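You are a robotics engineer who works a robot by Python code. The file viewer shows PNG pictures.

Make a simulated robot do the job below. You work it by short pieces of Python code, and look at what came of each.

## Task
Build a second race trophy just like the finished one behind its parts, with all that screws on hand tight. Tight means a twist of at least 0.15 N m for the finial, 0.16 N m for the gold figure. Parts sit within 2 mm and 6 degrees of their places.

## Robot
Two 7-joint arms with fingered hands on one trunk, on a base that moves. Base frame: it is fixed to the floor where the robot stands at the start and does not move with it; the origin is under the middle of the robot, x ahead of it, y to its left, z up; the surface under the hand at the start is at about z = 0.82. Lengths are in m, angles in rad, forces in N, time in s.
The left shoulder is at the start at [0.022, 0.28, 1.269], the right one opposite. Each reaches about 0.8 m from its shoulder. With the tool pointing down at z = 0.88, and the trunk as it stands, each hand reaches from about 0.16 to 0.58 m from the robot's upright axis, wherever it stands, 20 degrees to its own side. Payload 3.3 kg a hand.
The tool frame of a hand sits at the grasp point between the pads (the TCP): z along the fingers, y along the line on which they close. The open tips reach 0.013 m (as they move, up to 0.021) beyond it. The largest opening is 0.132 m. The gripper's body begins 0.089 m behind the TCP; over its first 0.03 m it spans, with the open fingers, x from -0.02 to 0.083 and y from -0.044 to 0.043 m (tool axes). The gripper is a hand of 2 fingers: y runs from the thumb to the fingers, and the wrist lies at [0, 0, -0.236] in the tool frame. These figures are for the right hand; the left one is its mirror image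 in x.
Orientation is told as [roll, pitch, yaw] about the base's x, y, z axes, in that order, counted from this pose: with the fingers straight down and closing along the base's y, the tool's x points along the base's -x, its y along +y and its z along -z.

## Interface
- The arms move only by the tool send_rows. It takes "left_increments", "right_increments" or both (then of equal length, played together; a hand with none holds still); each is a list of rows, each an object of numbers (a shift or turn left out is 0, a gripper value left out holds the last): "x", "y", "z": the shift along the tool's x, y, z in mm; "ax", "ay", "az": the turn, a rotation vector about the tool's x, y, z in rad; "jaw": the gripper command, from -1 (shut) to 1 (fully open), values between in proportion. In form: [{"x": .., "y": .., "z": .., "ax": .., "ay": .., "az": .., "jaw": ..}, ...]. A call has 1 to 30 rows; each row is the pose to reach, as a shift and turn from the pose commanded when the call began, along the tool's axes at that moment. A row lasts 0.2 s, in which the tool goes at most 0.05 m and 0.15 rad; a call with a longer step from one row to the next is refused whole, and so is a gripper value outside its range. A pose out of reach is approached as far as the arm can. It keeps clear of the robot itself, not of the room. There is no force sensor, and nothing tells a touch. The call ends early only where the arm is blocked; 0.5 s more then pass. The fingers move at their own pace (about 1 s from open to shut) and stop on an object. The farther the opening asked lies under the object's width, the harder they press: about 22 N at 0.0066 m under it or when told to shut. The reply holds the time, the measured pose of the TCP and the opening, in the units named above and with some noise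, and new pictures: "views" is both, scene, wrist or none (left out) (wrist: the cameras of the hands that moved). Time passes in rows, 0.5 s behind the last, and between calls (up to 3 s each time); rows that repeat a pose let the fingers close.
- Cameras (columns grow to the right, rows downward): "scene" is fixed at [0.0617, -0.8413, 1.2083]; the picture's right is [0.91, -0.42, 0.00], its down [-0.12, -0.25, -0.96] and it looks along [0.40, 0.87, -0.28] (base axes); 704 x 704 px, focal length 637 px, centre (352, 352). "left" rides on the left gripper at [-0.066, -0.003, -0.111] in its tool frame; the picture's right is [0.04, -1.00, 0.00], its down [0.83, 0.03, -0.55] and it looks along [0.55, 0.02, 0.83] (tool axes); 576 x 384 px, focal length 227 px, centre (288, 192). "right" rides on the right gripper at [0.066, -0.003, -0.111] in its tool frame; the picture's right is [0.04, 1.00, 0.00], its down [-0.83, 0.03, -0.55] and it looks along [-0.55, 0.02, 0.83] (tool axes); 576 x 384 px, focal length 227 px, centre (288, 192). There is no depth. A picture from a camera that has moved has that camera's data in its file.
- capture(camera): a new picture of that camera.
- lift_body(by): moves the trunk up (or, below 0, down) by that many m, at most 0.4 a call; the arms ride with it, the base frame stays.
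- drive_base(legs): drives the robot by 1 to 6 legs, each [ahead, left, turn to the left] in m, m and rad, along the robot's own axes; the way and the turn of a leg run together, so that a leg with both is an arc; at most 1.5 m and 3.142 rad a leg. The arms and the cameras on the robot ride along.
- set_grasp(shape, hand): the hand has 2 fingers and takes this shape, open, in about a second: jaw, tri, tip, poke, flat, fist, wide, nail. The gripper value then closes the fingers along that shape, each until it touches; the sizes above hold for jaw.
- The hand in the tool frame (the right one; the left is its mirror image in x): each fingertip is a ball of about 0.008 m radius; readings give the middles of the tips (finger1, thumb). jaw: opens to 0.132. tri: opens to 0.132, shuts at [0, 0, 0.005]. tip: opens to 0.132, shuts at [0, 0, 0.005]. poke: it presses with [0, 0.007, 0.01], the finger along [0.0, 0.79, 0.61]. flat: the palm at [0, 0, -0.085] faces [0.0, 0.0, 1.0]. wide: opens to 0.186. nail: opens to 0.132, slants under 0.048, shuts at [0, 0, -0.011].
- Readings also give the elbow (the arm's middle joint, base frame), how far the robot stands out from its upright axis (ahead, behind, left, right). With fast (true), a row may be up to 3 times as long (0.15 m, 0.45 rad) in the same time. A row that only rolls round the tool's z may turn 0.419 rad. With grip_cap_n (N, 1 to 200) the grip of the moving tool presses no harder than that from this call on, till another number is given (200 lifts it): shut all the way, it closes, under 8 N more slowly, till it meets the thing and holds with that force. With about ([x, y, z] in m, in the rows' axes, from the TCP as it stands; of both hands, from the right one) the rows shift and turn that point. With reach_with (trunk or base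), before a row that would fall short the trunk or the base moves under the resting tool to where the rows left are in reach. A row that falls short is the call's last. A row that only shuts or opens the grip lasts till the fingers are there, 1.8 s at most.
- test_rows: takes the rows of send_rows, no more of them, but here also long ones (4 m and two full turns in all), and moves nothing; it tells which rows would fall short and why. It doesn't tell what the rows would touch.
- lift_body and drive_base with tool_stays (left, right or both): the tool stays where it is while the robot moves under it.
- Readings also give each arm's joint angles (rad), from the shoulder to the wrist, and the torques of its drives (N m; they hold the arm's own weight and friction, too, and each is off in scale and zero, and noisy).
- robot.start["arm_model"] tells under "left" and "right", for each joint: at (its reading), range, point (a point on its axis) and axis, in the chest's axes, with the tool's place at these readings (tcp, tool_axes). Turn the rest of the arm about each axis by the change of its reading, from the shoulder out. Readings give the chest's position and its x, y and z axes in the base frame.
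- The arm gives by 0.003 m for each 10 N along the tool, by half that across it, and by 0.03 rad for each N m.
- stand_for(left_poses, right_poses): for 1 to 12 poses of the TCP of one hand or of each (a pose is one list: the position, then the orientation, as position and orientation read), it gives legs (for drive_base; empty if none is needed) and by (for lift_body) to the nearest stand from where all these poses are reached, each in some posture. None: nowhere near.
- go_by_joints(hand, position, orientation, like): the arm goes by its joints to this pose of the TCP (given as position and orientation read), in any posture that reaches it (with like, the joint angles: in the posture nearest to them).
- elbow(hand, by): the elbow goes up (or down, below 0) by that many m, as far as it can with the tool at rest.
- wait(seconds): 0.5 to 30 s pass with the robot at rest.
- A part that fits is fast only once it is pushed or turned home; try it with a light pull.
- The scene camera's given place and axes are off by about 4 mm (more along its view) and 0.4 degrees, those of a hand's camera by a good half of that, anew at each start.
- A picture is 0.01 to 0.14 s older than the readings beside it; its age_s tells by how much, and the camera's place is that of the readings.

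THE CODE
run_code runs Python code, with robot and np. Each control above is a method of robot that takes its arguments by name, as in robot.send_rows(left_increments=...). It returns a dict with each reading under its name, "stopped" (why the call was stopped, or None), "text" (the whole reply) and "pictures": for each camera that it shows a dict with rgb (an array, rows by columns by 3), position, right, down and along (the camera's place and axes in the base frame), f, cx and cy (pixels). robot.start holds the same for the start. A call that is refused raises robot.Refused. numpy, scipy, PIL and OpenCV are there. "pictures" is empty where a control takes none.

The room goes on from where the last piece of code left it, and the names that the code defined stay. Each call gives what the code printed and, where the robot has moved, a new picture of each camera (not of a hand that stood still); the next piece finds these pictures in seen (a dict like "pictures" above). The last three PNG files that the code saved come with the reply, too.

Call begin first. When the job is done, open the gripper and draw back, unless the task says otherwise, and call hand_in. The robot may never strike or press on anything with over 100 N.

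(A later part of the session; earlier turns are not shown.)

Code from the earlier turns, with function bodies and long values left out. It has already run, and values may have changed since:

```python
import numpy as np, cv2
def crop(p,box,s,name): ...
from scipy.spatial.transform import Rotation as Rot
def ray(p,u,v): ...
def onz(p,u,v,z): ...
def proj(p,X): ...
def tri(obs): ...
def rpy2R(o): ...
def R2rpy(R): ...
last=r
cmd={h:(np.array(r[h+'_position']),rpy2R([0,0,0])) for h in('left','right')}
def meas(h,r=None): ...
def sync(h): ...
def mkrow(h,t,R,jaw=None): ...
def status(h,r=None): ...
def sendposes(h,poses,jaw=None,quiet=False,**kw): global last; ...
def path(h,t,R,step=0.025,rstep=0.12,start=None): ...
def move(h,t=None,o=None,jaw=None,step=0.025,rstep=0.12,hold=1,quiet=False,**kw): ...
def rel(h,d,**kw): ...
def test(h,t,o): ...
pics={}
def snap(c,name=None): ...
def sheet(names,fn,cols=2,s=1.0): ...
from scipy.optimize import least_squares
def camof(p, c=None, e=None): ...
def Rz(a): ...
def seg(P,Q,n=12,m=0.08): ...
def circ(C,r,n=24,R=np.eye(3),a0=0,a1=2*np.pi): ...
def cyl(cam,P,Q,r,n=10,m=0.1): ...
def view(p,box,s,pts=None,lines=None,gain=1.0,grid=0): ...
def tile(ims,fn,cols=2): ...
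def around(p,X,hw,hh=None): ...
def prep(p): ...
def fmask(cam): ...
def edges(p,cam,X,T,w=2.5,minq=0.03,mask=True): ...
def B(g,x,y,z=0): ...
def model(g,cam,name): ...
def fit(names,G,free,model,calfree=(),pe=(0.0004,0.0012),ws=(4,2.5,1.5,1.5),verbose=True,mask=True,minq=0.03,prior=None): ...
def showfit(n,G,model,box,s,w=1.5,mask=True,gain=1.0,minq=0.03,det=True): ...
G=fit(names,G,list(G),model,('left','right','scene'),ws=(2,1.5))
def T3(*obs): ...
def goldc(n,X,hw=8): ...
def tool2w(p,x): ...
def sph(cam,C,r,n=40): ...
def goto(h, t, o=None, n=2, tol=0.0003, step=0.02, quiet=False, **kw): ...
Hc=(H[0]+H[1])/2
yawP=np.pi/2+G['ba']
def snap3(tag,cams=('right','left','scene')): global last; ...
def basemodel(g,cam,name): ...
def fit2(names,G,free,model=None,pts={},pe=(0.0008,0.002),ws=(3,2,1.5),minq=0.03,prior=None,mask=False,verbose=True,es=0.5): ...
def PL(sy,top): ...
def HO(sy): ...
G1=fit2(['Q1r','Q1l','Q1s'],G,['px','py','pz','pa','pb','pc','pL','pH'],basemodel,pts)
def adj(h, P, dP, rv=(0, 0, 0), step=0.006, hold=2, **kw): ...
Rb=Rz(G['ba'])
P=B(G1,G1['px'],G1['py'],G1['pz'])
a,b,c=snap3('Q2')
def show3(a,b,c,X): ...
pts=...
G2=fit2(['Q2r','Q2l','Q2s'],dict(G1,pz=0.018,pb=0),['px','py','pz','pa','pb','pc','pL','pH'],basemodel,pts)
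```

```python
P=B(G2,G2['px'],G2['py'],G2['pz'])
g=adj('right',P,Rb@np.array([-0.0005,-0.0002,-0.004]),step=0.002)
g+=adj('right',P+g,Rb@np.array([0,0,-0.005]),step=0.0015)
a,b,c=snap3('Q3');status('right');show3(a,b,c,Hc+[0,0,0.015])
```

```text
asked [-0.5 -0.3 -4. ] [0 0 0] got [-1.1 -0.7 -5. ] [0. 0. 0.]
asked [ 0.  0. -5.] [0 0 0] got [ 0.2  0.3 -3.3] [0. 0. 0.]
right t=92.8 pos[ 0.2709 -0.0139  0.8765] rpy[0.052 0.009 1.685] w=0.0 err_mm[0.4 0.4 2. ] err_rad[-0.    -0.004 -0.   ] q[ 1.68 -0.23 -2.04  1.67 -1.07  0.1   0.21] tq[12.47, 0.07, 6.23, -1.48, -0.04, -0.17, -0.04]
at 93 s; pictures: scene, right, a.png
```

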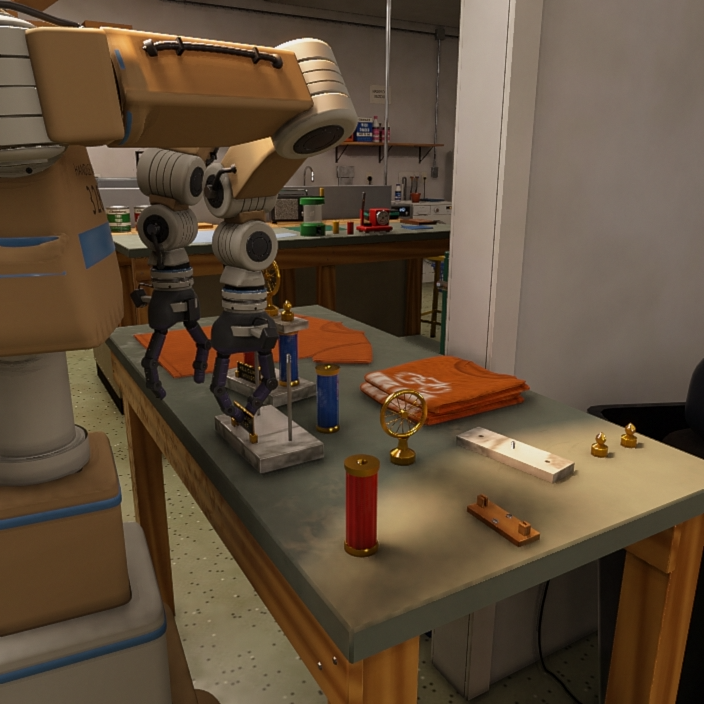

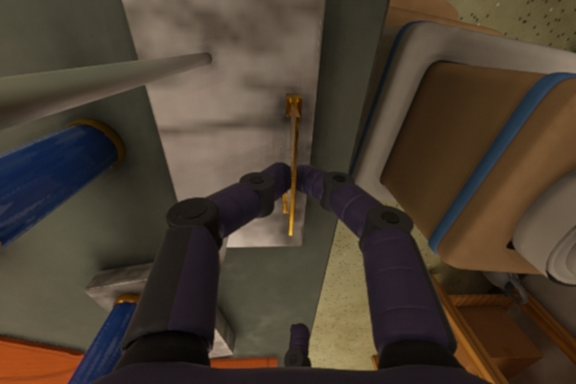

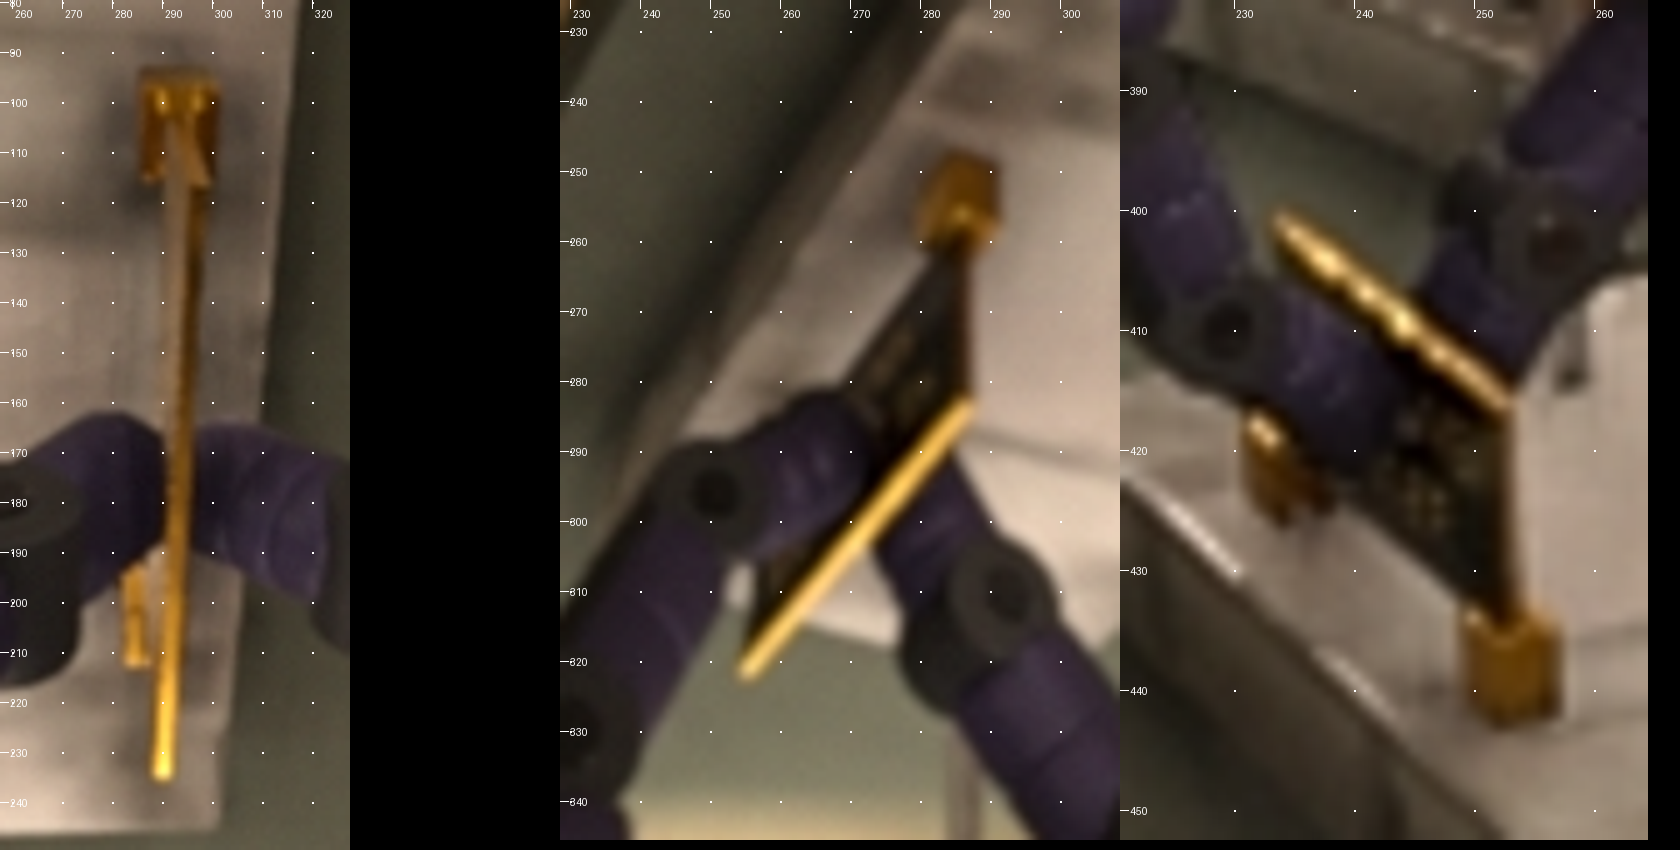

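```python
for dz in(-0.005,-0.003,-0.002):
    adj('right',meas('right')[0],[0,0,dz],step=0.0015); status('right')
a,b,c=snap3('Q4');show3(a,b,c,Hc+[0,0,0.015])
```

```text
asked [ 0.  0. -5.] [0 0 0] got [ 0.3 -0.2 -6.4] [0. 0. 0.]
right t=94.1 pos[ 0.2712 -0.0141  0.8701] rpy[0.052 0.009 1.685] w=0.0 err_mm[0.7 0.2 0.6] err_rad[-0.    -0.004 -0.   ] q[ 1.67 -0.24 -2.05  1.66 -1.07  0.09  0.2 ] tq[12.26, 0.02, 6.16, -1.41, -0.05, -0.18, -0.04] 
asked [ 0.  0. -3.] [0 0 0] got [-0.4 -0.2 -2.9] [0. 0. 0.]
right t=95.2 pos[ 0.2708 -0.0143  0.8672] rpy[0.052 0.009 1.685] w=0.0 err_mm[0.3 0.  0.7] err_rad[-0.    -0.004 -0.   ] q[ 1.66 -0.24 -2.05  1.65 -1.06  0.09  0.2 ] tq[12.57, -0.24, 6.09, -1.4, -0.03, -0.22, -0.02] 
asked [ 0.  0. -2.] [0 0 0] got [ 0.5  0.2 -0.5] [0. 0. 0.]
right t=96.1 pos[ 0.2713 -0.0141  0.8667] rpy[0.052 0.009 1.685] w=0.0 err_mm[0.8 0.2 2.2] err_rad[-0.    -0.004 -0.   ] q[ 1.66 -0.24 -2.05  1.65 -1.06  0.09  0.19] tq[11.81, -0.16, 5.83, -1.65, 0.42, -0.48, -0.03]
at 97 s; pictures: scene, right, a.png
```

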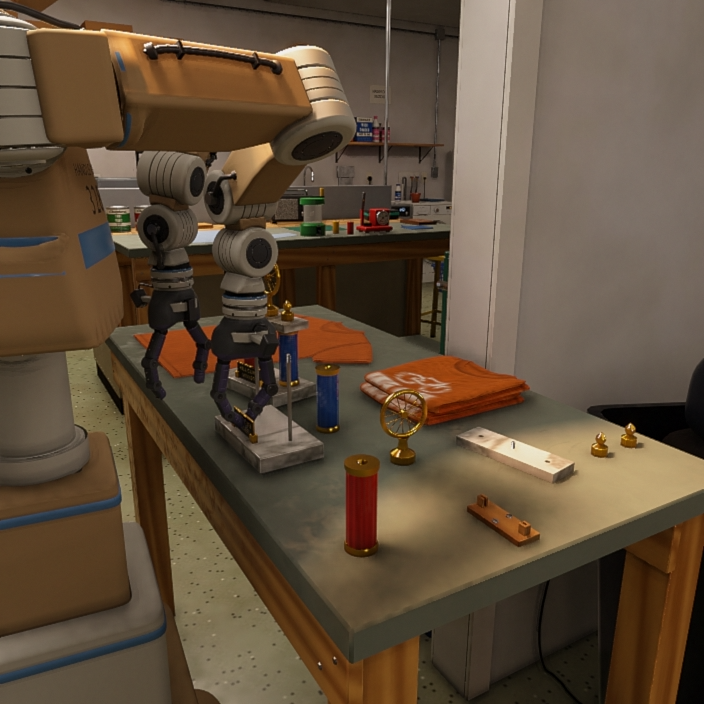

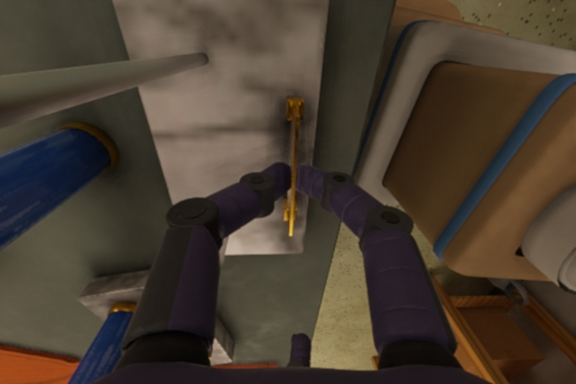

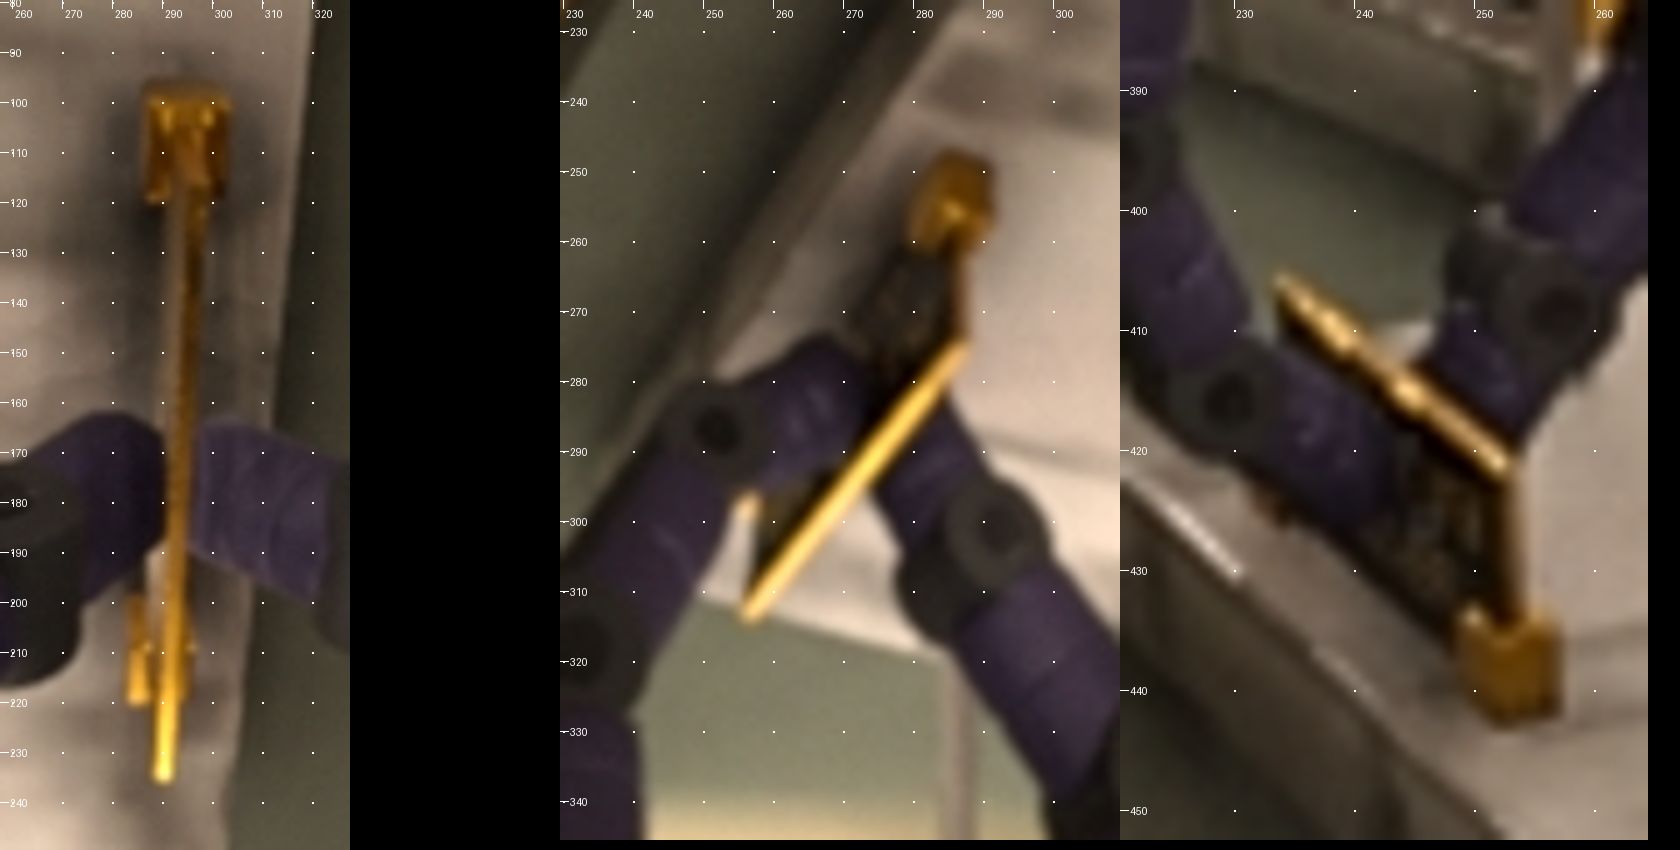

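```python
move('right',jaw=-0.75,hold=3)
rel('right',[0,0,0.04],step=0.008)
a,b,c=snap3('Q5');show3(a,b,c,Hc+[0,0,0.015])
```

```text
right t=98.2 pos[ 0.2722 -0.0134  0.8648] rpy[0.052 0.009 1.685] w=0.0183 err_mm[1.7 0.9 0.3] err_rad[-0.    -0.004 -0.   ] q[ 1.66 -0.24 -2.06  1.64 -1.06  0.09  0.19] tq[12.32, 0.04, 6.11, -1.52, -0.03, -0.18, -0.04] 
right t=99.8 pos[ 0.2721 -0.0138  0.9058] rpy[0.052 0.007 1.685] w=0.0183 err_mm[1.6 0.5 1.3] err_rad[ 0.002 -0.004 -0.   ] q[ 1.74 -0.22 -1.99  1.71 -1.1   0.15  0.23] tq[12.62, 1.4, 6.55, -1.52, -0.11, -0.07, -0.05]
at 100 s; pictures: scene, right, a.png
```

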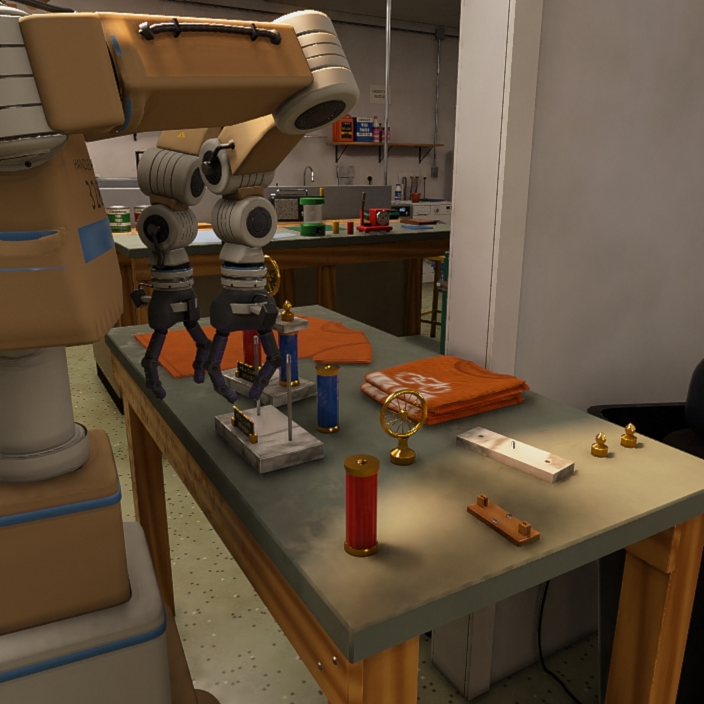

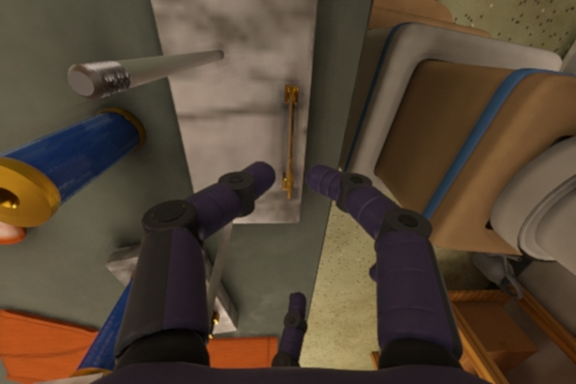

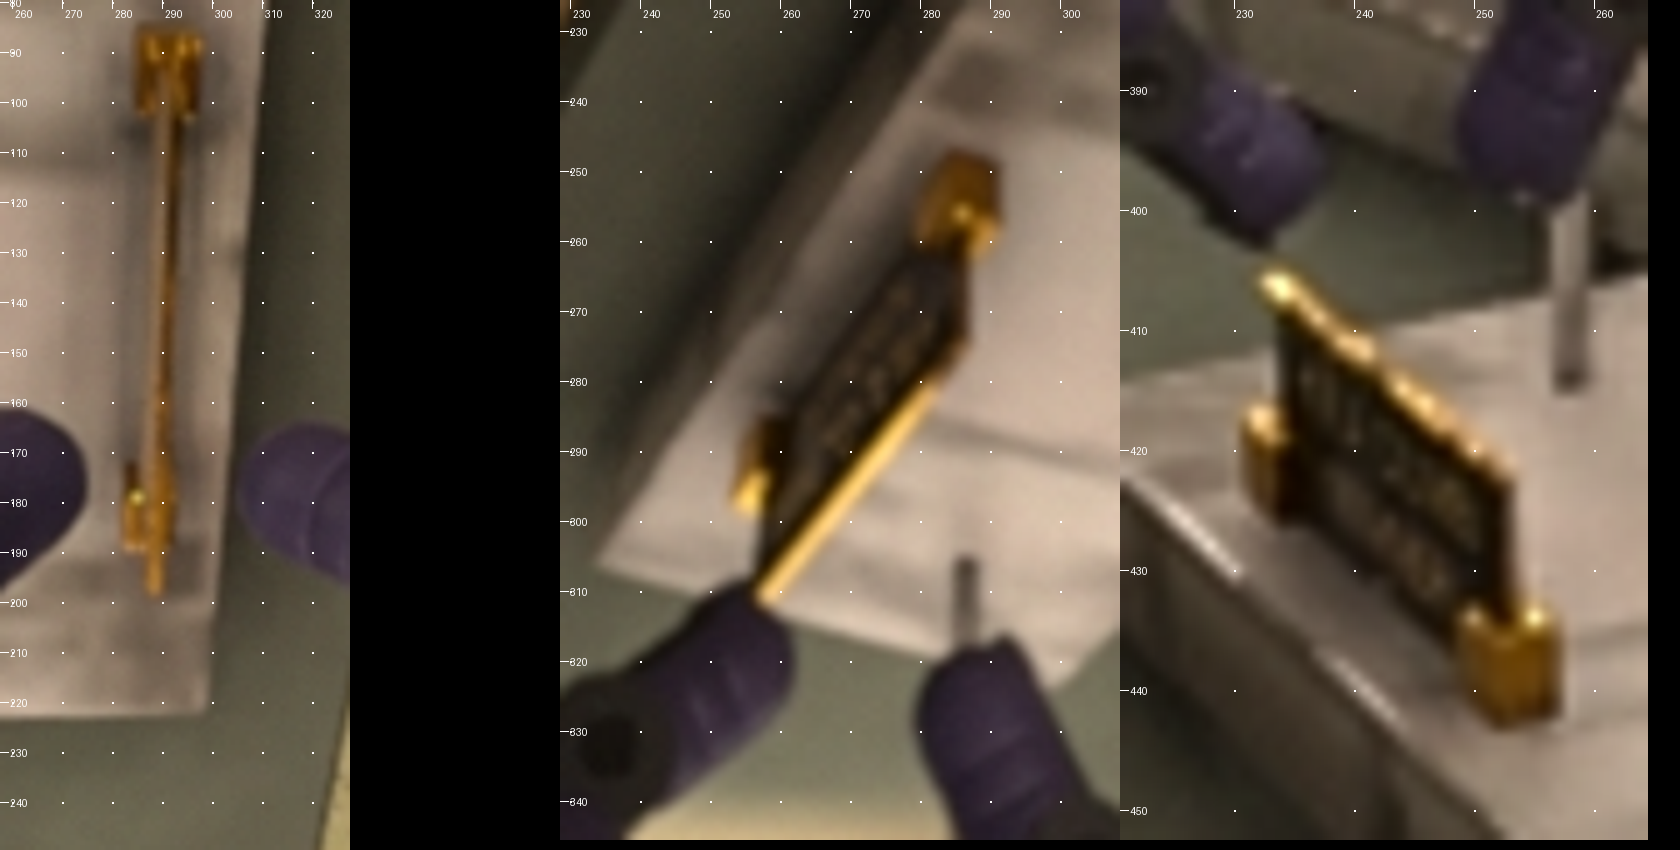

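```python
pts={'Q5r':[(PL(-1,1),292.3,101.5),(PL(1,1),288.3,198.3)],
'Q5l':[(PL(1,1),286,274),(PL(-1,1),257,311.2)],
'Q5s':[(PL(1,1),233.2,406),(PL(-1,1),252.8,422)]}
G5=fit2(['Q5r','Q5l','Q5s'],dict(G2,pz=0.0,pb=0),['px','py','pz','pa','pc'],basemodel,pts)
move('right',[0.272,-0.014,1.01],[0,0,yawP],step=0.02)
move('left',[0.23,0.21,1.0],[0,0,2.0])
move('right',[0.38,-0.02,1.01],[0,0,0.6],jaw=0.1)
move('right',[G['ux'],G['uy'],0.96],[0,0,0.12])
a,b,c=snap3('C1')
```

```text
{'px': (-0.0339, 0.0002), 'py': (0.0021, 0.0003), 'pz': (-0.0002, 0.0003), 'pa': (0.007, 0.0062), 'pc': (0.0114, 0.0043)}
Q5r 78 med 0.16 e [-1.4 -0.2  0.2 -0.6  1.8  1.4] pts [-0.  -1.1  0.5  1.1]
Q5l 80 med 0.25 e [-0.8  1.4 -1.1  0.4  1.5 -0.8] pts [ 1.1 -1.  -0.2  0.7]
Q5s 92 med 0.24 e [0. 0. 0. 0. 0. 0.] pts [-0.2 -0.2  0.1  0.4]
right t=102.0 pos[ 0.2719 -0.014   1.0128] rpy[ 0.    -0.001  1.686] w=0.0179 err_mm[-0.1  0.   2.8] err_rad[ 0.001  0.    -0.004] q[ 1.98 -0.14 -1.75  1.86 -1.23  0.31  0.34] tq[11.92, 3.06, 6.46, -2.23, -0.14, -0.13, -0.02] 
left t=103.7 pos[0.2254 0.1891 0.9767] rpy[ 0.007 -0.01   2.042] w=0.0655 err_mm[ -4.6 -20.9 -23.3] err_rad[0.006 0.011 0.042] q[ 2.44  0.   -2.55  2.52 -0.38  0.01  0.94] tq[8.2, 1.03, 1.68, -1.12, -0.02, 0.09, 0.01] 
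time_s: 103.7
left_position: [0.2254, 0.1891, 0.9767]
left_orientation: [0.007, -0.01, 2.042]
left_gripper_width: 0.0655
left_shape: jaw
left_fingertips: [[-0.0003, 0.0413, 0.0049], [-0.0001, -0.0405, 0.0045]]
left_joint angles: [2.435, 0.002, -2.55, 2.517, -0.38, 0.009, 0.941]
left_joint torques: [8.2, 1.03, 1.68, -1.12, -0.02, 0.09, 0.01]
left_elbow: [0.2319, 0.2651, 1.4663]
left hand out of reach, approached as far as the arm can: row 6 (row 6: joint 3, 4 at its end (1 is at the shoulder); short by 0.011 m and 0.017 rad)
right_position: [0.2723, -0.0136, 1.0125]
right_orientation: [0.002, -0.001, 1.686]
right_gripper_width: 0.0179
right_shape: jaw
right_fingertips: [[-0.0001, 0.0171, 0.0048], [-0.0001, -0.0173, 0.0035]]
right_joint angles: [1.983, -0.14, -1.754, 1.861, -1.225, 0.311, 0.332]
right_joint torques: [11.3, 2.6, 6.35, -2.15, 0.03, -0.29, 0.01]
right_elbow: [0.2865, -0.2107, 1.3745]
left joints allow a turn about the tool's z of: [3.84, -1.92]
trunk travel left (down, up): [-0.548, 0.213]
robot x, y, heading: [0.0008, 0.0018, 0.003]
stands out: [0.361, 0.28, 0.343, 0.338]
chest position: [0.0067, 0.0013, 1.2655]
chest axes: [[0.9999, 0.0, -0.0143], [-0.0001, 1.0, -0.0007], [0.0143, 0.0007, 0.9999]]
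Traceback (most recent call last):
  File "code28", line 7, in <module>
    move('left',[0.23,0.21,1.0],[0,0,2.0])
    ~~~~^^^^^^^^^^^^^^^^^^^^^^^^^^^^^^^^^^
  File "code5", line 42, in move
    return sendposes(h,ps,jaw,quiet,**kw)
  File "code5", line 30, in sendposes
    status(h); print(r['text']); sync(h); raise RuntimeError('move fell short')
                                          ^^^^^^^^^^^^^^^^^^^^^^^^^^^^^^^^^^^^^
RuntimeError: move fell short
at 104 s; pictures: scene, right, left
```

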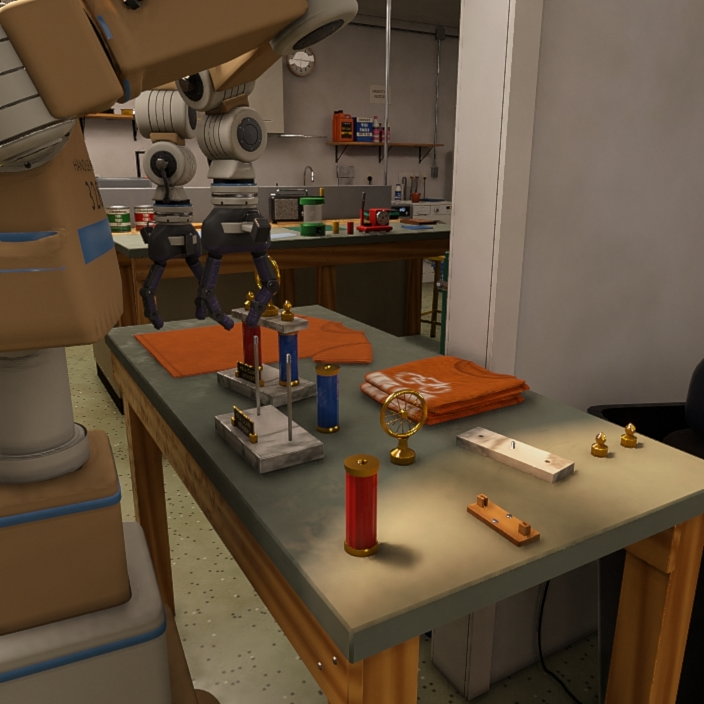

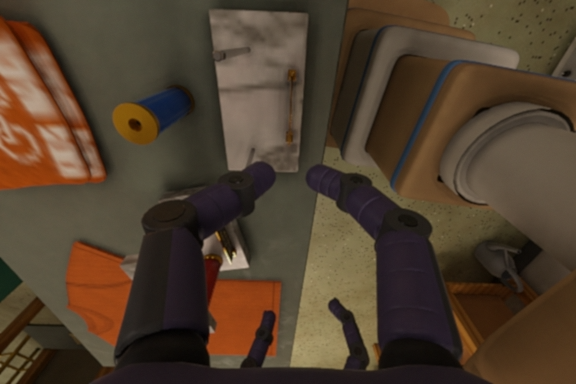

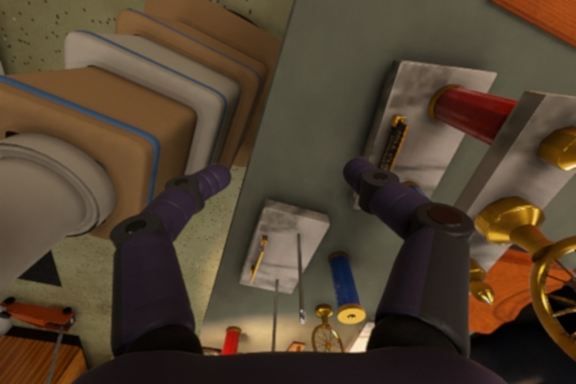

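```python
move('right',[0.38,-0.02,1.01],[0,0,0.6],jaw=0.0)
move('right',[G['ux'],G['uy'],0.95],[0,0,0.12],step=0.015)
a,b,c=snap3('C1')
def capmodel(g,cam,name):
    C=np.array([g['ux'],g['uy'],g['cz']]);X,T=circ(C,g['cr'],36)
    nn=X-C;v=cam['position']-X;keep=np.sum(nn*v,1)/np.linalg.norm(nn,axis=1)/np.linalg.norm(v,axis=1)<0.1
    X2,T2=cyl(cam,C-[0,0,0.09],C-[0,0,0.01],g['tr'],14)
    return np.vstack([X,X2]),np.vstack([T,T2]),np.r_[keep,np.ones(len(X2),bool)]
G['tr']=0.0165
Gc=fit2(['C1r','C1l','C1s'],G,['ux','uy','cz','cr','tr'],capmodel,pe=None)
tile([showfit('C1r',Gc,capmodel,(200,60,380,220),4,mask=False,gain=1.4),showfit('C1s',Gc,capmodel,(290,320,370,440),5,mask=False,gain=1.4)],'a.png')
```

```text
right t=106.1 pos[ 0.3795 -0.0202  1.0095] rpy[-0.001  0.     0.597] w=0.0652 err_mm[-0.5 -0.2 -0.5] err_rad[-0.001 -0.001 -0.003] q[ 1.95 -0.17 -1.93  1.39 -1.22  0.43  0.96] tq[14.43, 2.57, 5.59, -2.75, -0.04, -0.19, -0.08] 
right t=107.5 pos[0.4006 0.0017 0.9602] rpy[-0.006  0.002  0.205] w=0.0652 err_mm[-5.8 -1.6 10.2] err_rad[-0.006  0.001  0.085] q[ 1.79 -0.3  -1.99  1.09 -1.24  0.4   1.2 ] tq[14.78, 1.97, 5.18, -2.32, 0.1, -0.29, 0.01] 
time_s: 107.5
left_position: [0.2251, 0.1895, 0.9766]
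left_orientation: [0.007, -0.012, 2.042]
left_gripper_width: 0.0655
left_shape: jaw
left_fingertips: [[-0.0003, 0.0413, 0.0049], [-0.0001, -0.0405, 0.0045]]
left_joint angles: [2.419, -0.003, -2.553, 2.515, -0.382, -0.007, 0.942]
left_joint torques: [8.44, 1.28, 1.61, -0.58, 0.06, -0.03, 0.06]
left_elbow: [0.2371, 0.2629, 1.4703]
right_position: [0.4006, 0.0017, 0.9602]
right_orientation: [-0.006, 0.002, 0.205]
right_gripper_width: 0.0652
right_shape: jaw
right_fingertips: [[-0.0001, 0.0407, 0.0047], [0.0006, -0.0412, 0.0056]]
right_joint angles: [1.792, -0.297, -1.988, 1.087, -1.236, 0.396, 1.201]
right_joint torques: [14.78, 1.97, 5.18, -2.32, 0.1, -0.29, 0.01]
right_elbow: [0.2891, -0.172, 1.3143]
right hand out of reach, approached as far as the arm can: row 5 (row 5: the arm would meet the robot's body; short by 0.013 m and 0.087 rad)
right joints allow a turn about the tool's z of: [1.92, 0.0]
trunk travel left (down, up): [-0.548, 0.213]
robot x, y, heading: [0.0008, 0.0018, 0.003]
stands out: [0.443, 0.28, 0.343, 0.344]
chest position: [0.0069, 0.0015, 1.2671]
chest axes: [[0.9999, 0.0, -0.0141], [0.0, 1.0, -0.0009], [0.0141, 0.0009, 0.9999]]
Traceback (most recent call last):
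  File "code29", line 3, in <module>
    move('right',[G['ux'],G['uy'],0.95],[0,0,0.12],step=0.015)
    ~~~~^^^^^^^^^^^^^^^^^^^^^^^^^^^^^^^^^^^^^^^^^^^^^^^^^^^^^^
  File "code5", line 42, in move
    return sendposes(h,ps,jaw,quiet,**kw)
  File "code5", line 30, in sendposes
    status(h); print(r['text']); sync(h); raise RuntimeError('move fell short')
                                          ^^^^^^^^^^^^^^^^^^^^^^^^^^^^^^^^^^^^^
RuntimeError: move fell short
at 107 s; pictures: scene, right
```

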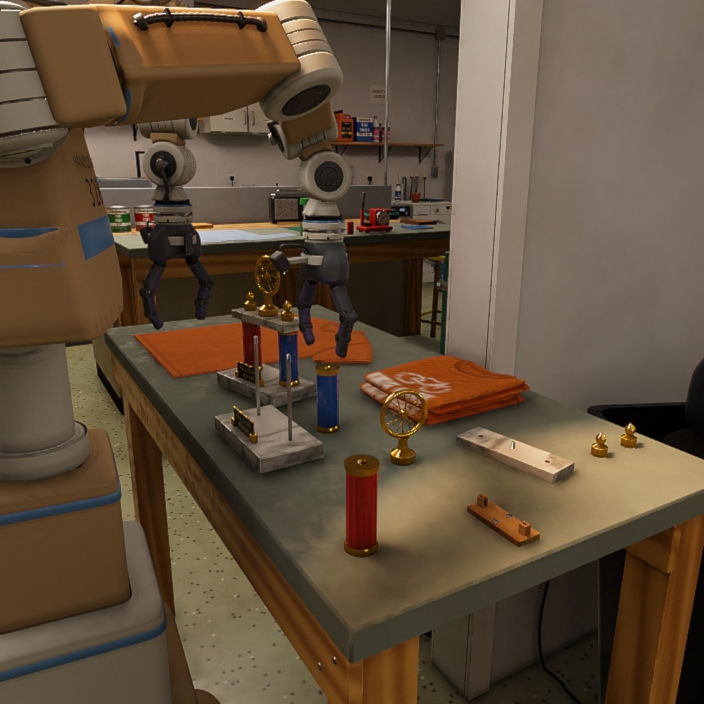

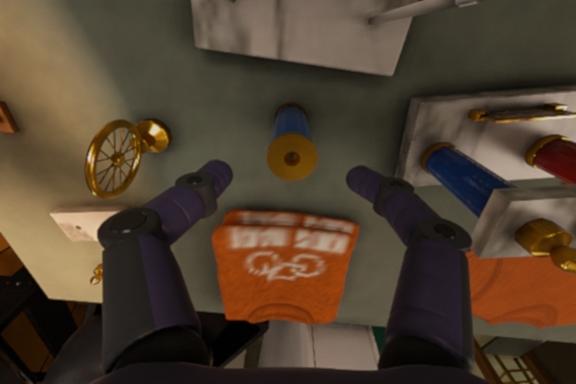

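```python
for t,o in (([0.4064,0.0033,0.905],[0,0,0.2]),([0.4064,0.0033,0.905],[0,0,1.0]),([0.309,0.044,1.06],[0,0,0.2]),([0.309,0.044,0.93],[0,0,0.2]),([0.322,-0.065,1.06],[0,0,0.2])):
    print(t,o,test('right',t,o))
print(robot.stand_for(right_poses=[[0.4064,0.0033,0.905,0,0,0.2],[0.309,0.044,1.06,0,0,0.2],[0.309,0.044,0.93,0,0,0.2]])['text'])
```

```text
[0.4064, 0.0033, 0.905] [0, 0, 0.2] right hand would fall short: row 2 (row 2: the arm would meet the robot's body; short by 0.028 m and 0.0 rad; the last pose is in reach with the trunk moved by -0.05 m; with reach_with the robot looks for a place from which the rows are in reach)
right fingertips at the last pose, as now bent (base frame): [[0.4, 0.042, 0.902], [0.417, -0.038, 0.901]]
[0.4064, 0.0033, 0.905] [0, 0, 1.0] right hand would fall short: row 2, 3, 4 (row 2: the arm would meet the robot's body; short by 0.006 m and 0.087 rad; the last pose is in reach with the trunk moved by -0.05 m; with reach_with the robot looks for a place from which the rows are in reach)
right fingertips at the last pose, as now bent (base frame): [[0.374, 0.024, 0.902], [0.443, -0.02, 0.902]]
[0.309, 0.044, 1.06] [0, 0, 0.2] right hand would fall short: row 2, 3 (row 2: the arm would meet the robot's body; short by 0.024 m and 0.0 rad; the last pose is in reach with the trunk moved by -0.25 m; with reach_with the robot looks for a place from which the rows are in reach)
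right fingertips at the last pose, as now bent (base frame): [[0.302, 0.082, 1.057], [0.319, 0.001, 1.056]]
[0.309, 0.044, 0.93] [0, 0, 0.2] right hand would fall short: row 3 (row 3: the arm would meet the robot's body; short by 0.036 m and 0.0 rad; the last pose is in reach with the trunk moved by -0.25 m; with reach_with the robot looks for a place from which the rows are in reach)
right fingertips at the last pose, as now bent (base frame): [[0.302, 0.082, 0.927], [0.319, 0.002, 0.926]]
[0.322, -0.065, 1.06] [0, 0, 0.2] every row is in reach
right fingertips at the last pose, as now bent (base frame): [[0.315, -0.027, 1.056], [0.332, -0.108, 1.056]]
legs: [[0.0, 0.075, 0.0]]
by: 0.0
at 107 s; pictures: scene
```

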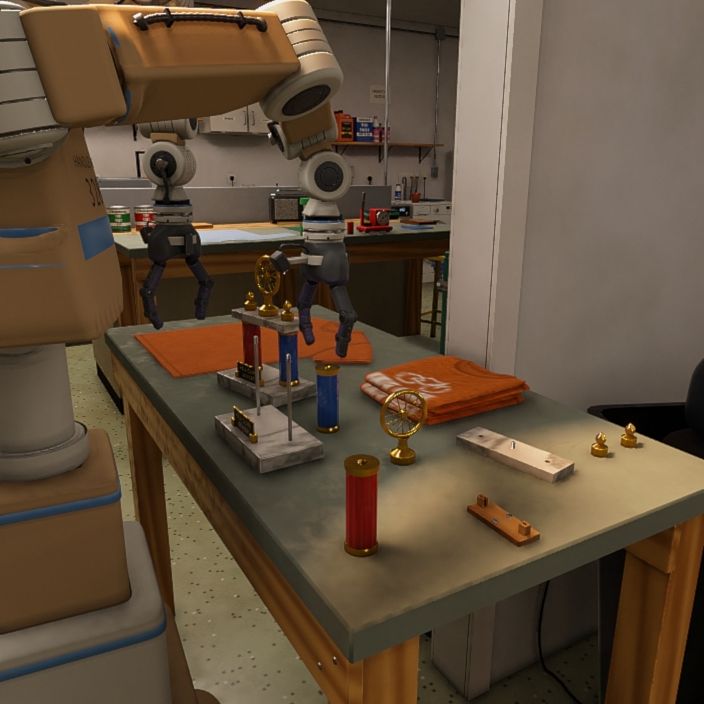

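```python
move('right',[0.39,-0.04,1.0],[0,0,0.2])
move('right',[0.40,-0.10,1.02],[0,0,0.12])
def drive(legs,**kw):
    global last
    b0=np.array(last['robot x, y, heading']); m0={h:meas(h) for h in('left','right')}
    r=robot.drive_base(legs=legs,**kw); last=r
    print(r['stopped'],r['robot x, y, heading'],r['stands out'],r['chest position'])
    for h in('left','right'):
        # carry the command along with the reading
        t0,Ra=m0[h];t1,R1=meas(h);dR=R1@Ra.T
        cmd[h]=(t1+dR@(cmd[h][0]-t0),dR@cmd[h][1]); status(h)
    return r
r=drive([[0,0.085,0]])
for t,o in (([0.4064,0.0033,0.905],[0,0,0.12]),([0.309,0.044,1.06],[0,0,0.12]),([0.309,0.044,0.93],[0,0,0.12]),([0.316,-0.307,0.905],[0,0,0.12])):
    print(t,o,test('right',t,o))
```

```text
right t=108.7 pos[ 0.3926 -0.0422  1.0015] rpy[0.002 0.    0.207] w=0.0652 err_mm[ 2.6 -2.2  1.5] err_rad[0.002 0.    0.007] q[ 1.92 -0.1  -1.94  1.4  -1.23  0.4   1.3 ] tq[14.72, 1.25, 5.91, -2.72, -0.11, -0.12, -0.03] 
right t=109.9 pos[ 0.4021 -0.1036  1.0204] rpy[ 0.006 -0.002  0.124] w=0.0651 err_mm[ 2.1 -3.6  0.4] err_rad[ 0.006 -0.001  0.004] q[ 2.    0.09 -1.96  1.56 -1.23  0.41  1.33] tq[13.91, 0.47, 5.72, -2.73, -0.1, -0.12, -0.07] 
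None [-0.002, 0.0825, -0.002] [0.441, 0.28, 0.344, 0.343] [0.0064, 0.0853, 1.2641]
left t=111.4 pos[0.2254 0.2741 0.9757] rpy[ 0.004 -0.001  2.045] w=0.0655 err_mm[-0.3 -0.2 -0. ] err_rad[0.002 0.002 0.003] q[ 2.44  0.01 -2.55  2.52 -0.38  0.    0.94] tq[8.0, 1.13, 2.03, -0.53, 0.09, 0.04, 0.06] 
right t=111.4 pos[ 0.4025 -0.0168  1.0218] rpy[ 0.004 -0.002  0.124] w=0.0651 err_mm[ 2.1 -3.6  0.4] err_rad[ 0.006 -0.001  0.004] q[ 2.    0.09 -1.96  1.56 -1.23  0.41  1.33] tq[14.62, 0.95, 5.82, -2.38, -0.08, -0.23, -0.02] 
[0.4064, 0.0033, 0.905] [0, 0, 0.12] every row is in reach
right fingertips at the last pose, as now bent (base frame): [[0.403, 0.04, 0.9], [0.413, -0.041, 0.899]]
[0.309, 0.044, 1.06] [0, 0, 0.12] every row is in reach
right fingertips at the last pose, as now bent (base frame): [[0.304, 0.08, 1.055], [0.315, -0.002, 1.054]]
[0.309, 0.044, 0.93] [0, 0, 0.12] every row is in reach
right fingertips at the last pose, as now bent (base frame): [[0.305, 0.08, 0.925], [0.315, -0.001, 0.924]]
[0.316, -0.307, 0.905] [0, 0, 0.12] every row is in reach
right fingertips at the last pose, as now bent (base frame): [[0.313, -0.27, 0.897], [0.324, -0.352, 0.897]]
at 111 s; pictures: scene, right, left
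```

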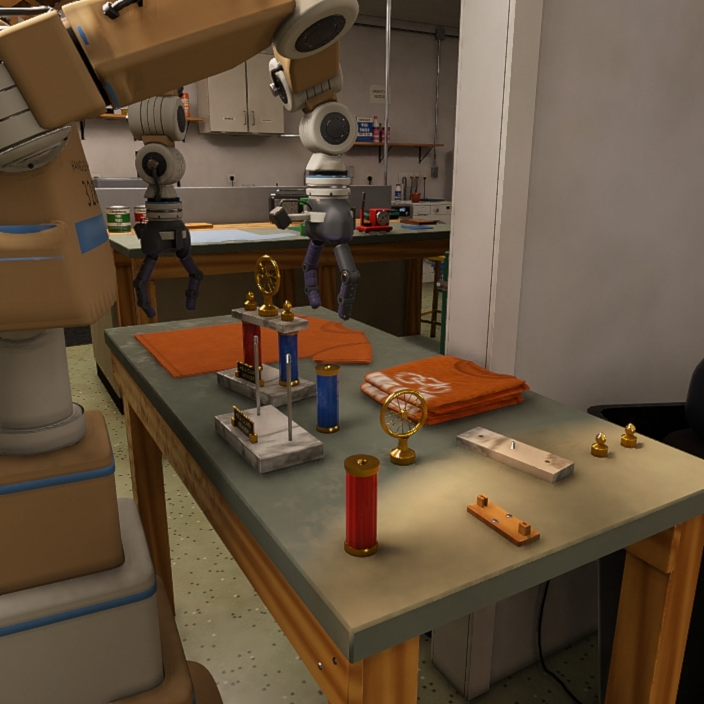

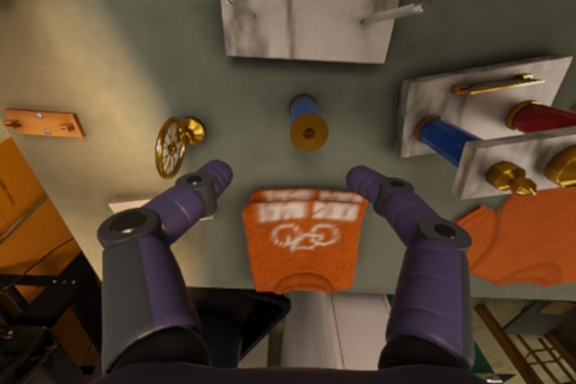

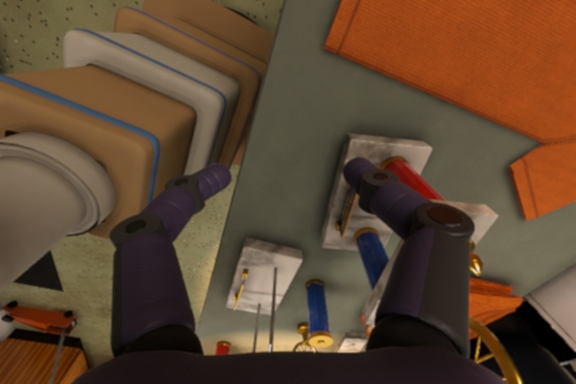

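```python
goto('right',[G['ux'],G['uy'],0.945],[0,0,0.12],step=0.015)
a,c=snap3('C1',('right','scene'))
def capmodel(g,cam,name):
    C=np.array([g['ux'],g['uy'],g['cz']]);X,T=circ(C,g['cr'],36)
    nn=X-C;v=cam['position']-X;keep=np.sum(nn*v,1)/np.linalg.norm(nn,axis=1)/np.linalg.norm(v,axis=1)<0.1
    X2,T2=cyl(cam,C-[0,0,0.09],C-[0,0,0.01],g['tr'],14)
    return np.vstack([X,X2]),np.vstack([T,T2]),np.r_[keep,np.ones(len(X2),bool)]
G['tr']=0.0165
Gc=fit2(['C1r','C1s'],G,['ux','uy','cz','cr','tr'],capmodel,pe=None)
tile([showfit('C1r',Gc,capmodel,(200,60,380,220),4,mask=False,gain=1.4),showfit('C1s',Gc,capmodel,(290,320,370,440),5,mask=False,gain=1.4)],'a.png')
```

```text
right t=114.2 pos[0.4055 0.0021 0.9456] rpy[-0.005  0.003  0.115] w=0.0651 err_mm[ 1.2 -4.7  0.2] err_rad[ 0.007 -0.     0.003] q[ 1.82 -0.01 -2.02  1.42 -1.15  0.3   1.33] tq[14.95, -0.1, 5.75, -2.29, -0.06, -0.18, -0.03] 
{'ux': (0.4069, 0.0002), 'uy': (0.0044, 0.0001), 'cz': (0.9169, 0.0005), 'cr': (0.0184, 0.0001), 'tr': (0.0166, 0.0001)}
C1r 46 med 0.12 e [0. 0. 0. 0. 0. 0.] pts []
C1s 46 med 0.68 e [0. 0. 0. 0. 0. 0.] pts []
at 115 s; pictures: scene, right, a.png
```

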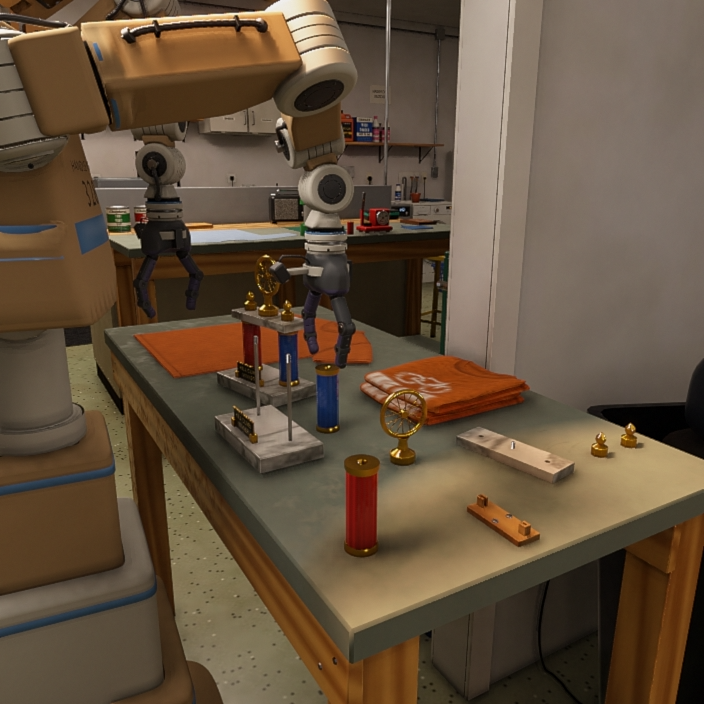

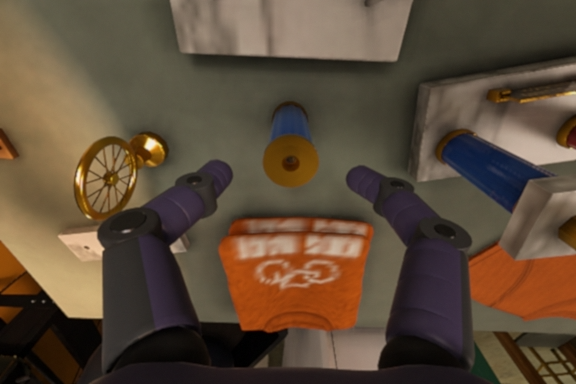

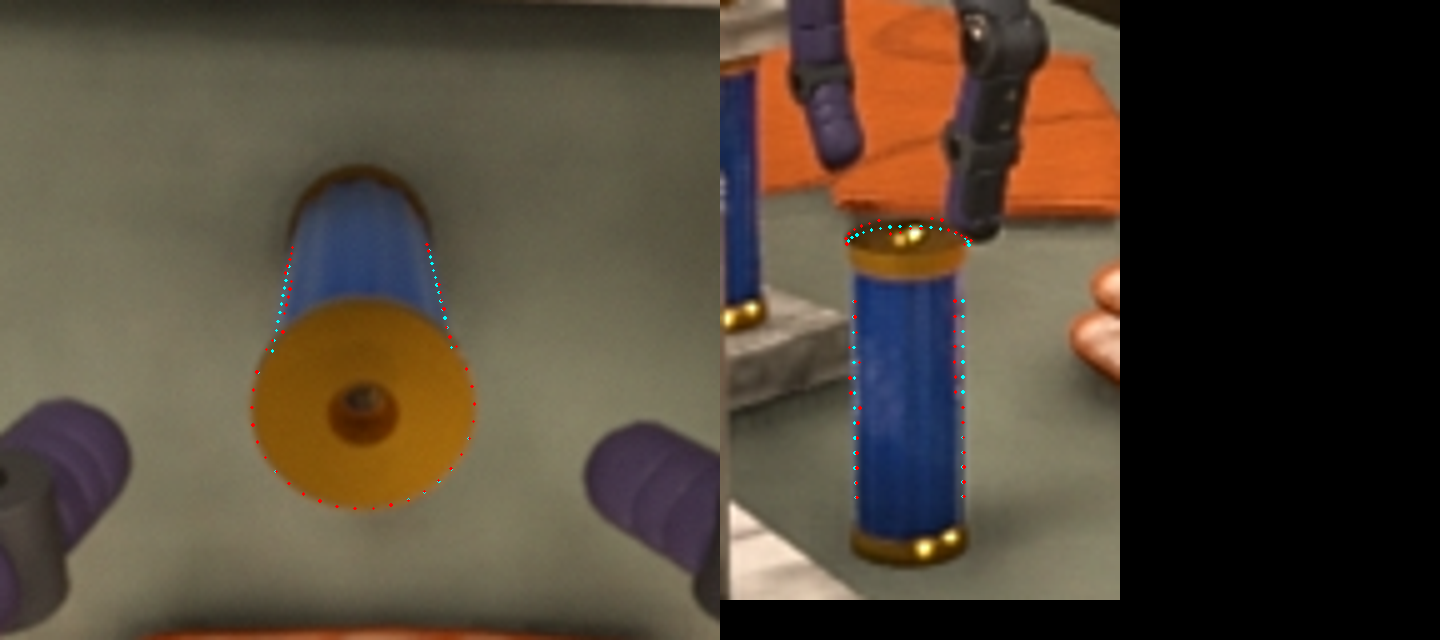

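```python
c0=cmd['right'][0].copy();m0=meas('right')[0]
for ax in(0,1,2):
    out=[]
    for k in (0.4,0.8,1.2,1.6,2.0,1.6,1.2,0.8,0.4,0,0):
        d=np.zeros(3);d[ax]=k/1000
        move('right',c0+d,quiet=True,hold=1)
        out.append(np.r_[k,(meas('right')[0]-m0)*1000,np.array(last['right_orientation'])*1000])
    print(np.round(np.array(out).T,1))
```

```text
[[  0.4   0.8   1.2   1.6   2.    1.6   1.2   0.8   0.4   0.    0. ]
 [ -0.5   0.    0.    1.1   2.5   2.6   2.5   2.5   1.    1.1   1. ]
 [  0.2   0.7   0.6   0.    1.2   1.1   1.1   1.2   1.2   1.1   1.1]
 [  1.5   1.    1.1  -0.1  -0.1  -0.1  -0.1  -0.1  -0.6  -0.6  -0.6]
 [ -5.   -5.   -5.   -5.   -5.   -5.   -5.   -5.   -5.   -5.   -5. ]
 [  3.    3.    3.    3.    3.    3.    3.    3.    3.    3.    3. ]
 [115.  115.  115.  115.  115.  115.  115.  115.  115.  115.  115. ]]
[[  0.4   0.8   1.2   1.6   2.    1.6   1.2   0.8   0.4   0.    0. ]
 [  1.   -0.8   0.1   0.    1.1  -1.   -1.   -0.1   0.    0.    0. ]
 [  1.1   0.7   2.3   2.2   2.8   2.9   2.9   1.9   1.9   1.9   1.9]
 [ -0.6  -0.3   0.2   0.2  -1.1   0.1  -0.1  -0.7  -0.6  -0.7  -0.7]
 [ -5.   -5.   -5.   -5.   -5.   -5.   -5.   -5.   -5.   -5.   -5. ]
 [  3.    3.    3.    3.    3.    3.    3.    3.    3.    3.    3. ]
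 [115.  115.  115.  115.  115.  115.  115.  115.  115.  115.  115. ]]
[[  0.4   0.8   1.2   1.6   2.    1.6   1.2   0.8   0.4   0.    0. ]
 [  0.   -1.4   0.3   0.3   0.2   0.2   0.2  -0.6  -0.6   0.3  -1.2]
 [  1.9   2.3   0.2   0.1   0.2   0.2   0.2   0.4   0.4   1.1  -0.8]
 [ -0.7   1.6   0.7   0.7   0.7   0.6   0.7   0.4   0.2   0.5   0.8]
 [ -5.   -5.   -5.   -5.   -5.   -5.   -5.   -5.   -5.   -5.   -5. ]
 [  3.    3.    3.    3.    3.    3.    3.    3.    3.    3.    3. ]
 [115.  115.  115.  115.  115.  115.  115.  115.  115.  115.  115. ]]
at 132 s; pictures: scene
```

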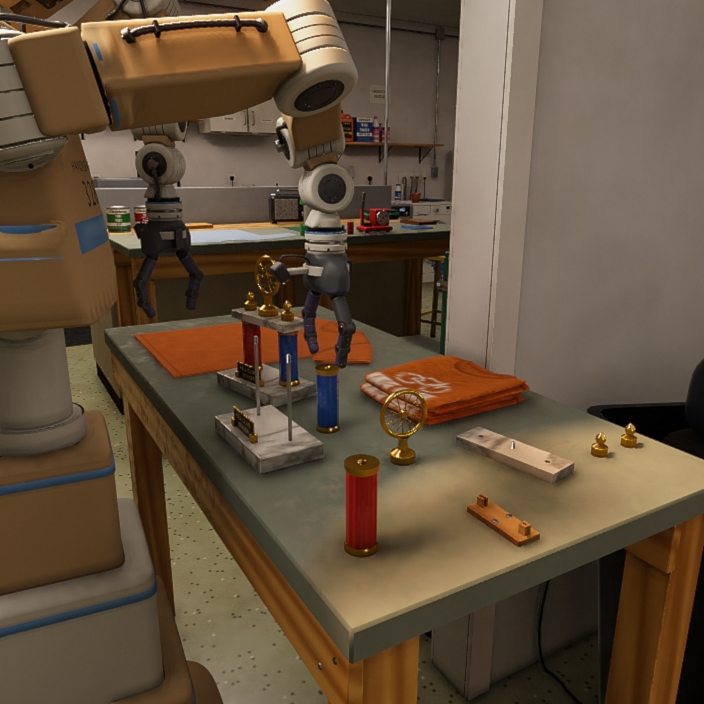

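```python
mount={}
for h,ns in(('right',['R1','R2','R3','R4','R5','R6','P1','P2','P3']),('left',['L5','L6','L7','L8','L9'])):
    ts=[];Ms=[]
    for n in ns:
        p=pics[n];t,R=p['tool'];ts.append(R.T@(np.array(p['position'])-t));Ms.append(R.T@np.array([p['right'],p['down'],p['along']]).T)
    mount[h]=(np.mean(ts,0),Rot.from_matrix(np.array(Ms)).mean().as_matrix());print(h,mount[h][0],np.std(ts,0))
def blend(h,k=0.3):
    t,R=meas(h);tc,Rc=cmd[h]
    cmd[h]=(tc+k*(t-tc),Rot.from_rotvec(k*Rot.from_matrix(R@Rc.T).as_rotvec()).as_matrix()@Rc)
def go(h,t=None,o=None,k=0.3,hold=2,**kw):
    r=move(h,t,o,hold=hold,**kw); blend(h,k); return r
def snap(c,name=None,filt=True):
    p=dict(robot.capture(camera=c)['pictures'][c]); p['cam']=c
    if c!='scene':
        p['tool']=meas(c)
        if filt:
            t,R=cmd[c];p['tool']=(t.copy(),R.copy());M=R@mount[c][1]
            p.update(position=t+R@mount[c][0],right=M[:,0],down=M[:,1],along=M[:,2])
    if name: pics[name]=p
    return p
def adj(h,P,dP,rv=(0,0,0),step=0.006,hold=2,**kw):
    Rd=Rot.from_rotvec(rv).as_matrix(); tm,Rm=cmd[h]
    move(h,tm+np.array(dP)+(Rd-np.eye(3))@(tm-P),Rd@Rm,step=step,rstep=0.05,hold=hold,**kw)
cmd['right']=(m0+np.array([0.0003,0.0009,0.0]),meas('right')[1])
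go('right',[0.4064,0.004,0.935],[0,0,0.12],step=0.01)
go('right',[0.4064,0.004,0.925],[0,0,0.12],step=0.01)
go('right',[0.4064,0.004,0.905],[0,0,0.12],step=0.01,jaw=-0.25)
a,c=snap3('C2',('right','scene'))
Gc=fit2(['C2r'],dict(G,cr=0.018),['ux','uy','cz'],capmodel,pe=None)
t,R=cmd['right'];print(R.T@(np.array([Gc['ux'],Gc['uy'],Gc['cz']])-t))
tile([showfit('C2r',Gc,capmodel,(200,90,380,250),4,mask=False,gain=1.4),view(c,(290,320,370,440),5,gain=1.4)],'a.png')
```

```text
right [ 0.0656 -0.0023 -0.1098] [0.0011 0.001  0.0009]
left [-0.0668 -0.0025 -0.1114] [0.0006 0.0009 0.0008]
right t=132.6 pos[0.4047 0.0043 0.9355] rpy[ 0.003 -0.002  0.124] w=0.0651 err_mm[-1.7  0.3  0.5] err_rad[ 0.003 -0.002  0.004] q[ 1.79 -0.01 -2.03  1.41 -1.14  0.27  1.32] tq[14.88, 1.05, 6.0, -2.03, 0.05, -0.23, -0.01] 
right t=133.5 pos[0.4051 0.005  0.9249] rpy[ 0.003 -0.002  0.124] w=0.0651 err_mm[-1.3  1.  -0.1] err_rad[ 0.003 -0.002  0.004] q[ 1.77 -0.02 -2.04  1.4  -1.13  0.26  1.31] tq[15.16, 0.94, 5.89, -2.0, 0.02, -0.22, -0.02] 
right t=134.8 pos[0.4056 0.0036 0.9046] rpy[0.003 0.    0.121] w=0.049 err_mm[-0.8 -0.4 -0.4] err_rad[0.003 0.    0.001] q[ 1.72 -0.03 -2.06  1.37 -1.11  0.22  1.3 ] tq[15.23, -0.07, 5.86, -1.97, -0.03, -0.22, -0.03] 
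{'ux': (0.4067, 0.0004), 'uy': (0.0041, 0.0001), 'cz': (0.9207, 0.0004)}
C2r 50 med 0.2 e [0. 0. 0. 0. 0. 0.] pts []
[-0.0005  0.0002 -0.0158]
at 135 s; pictures: scene, right, a.png
```

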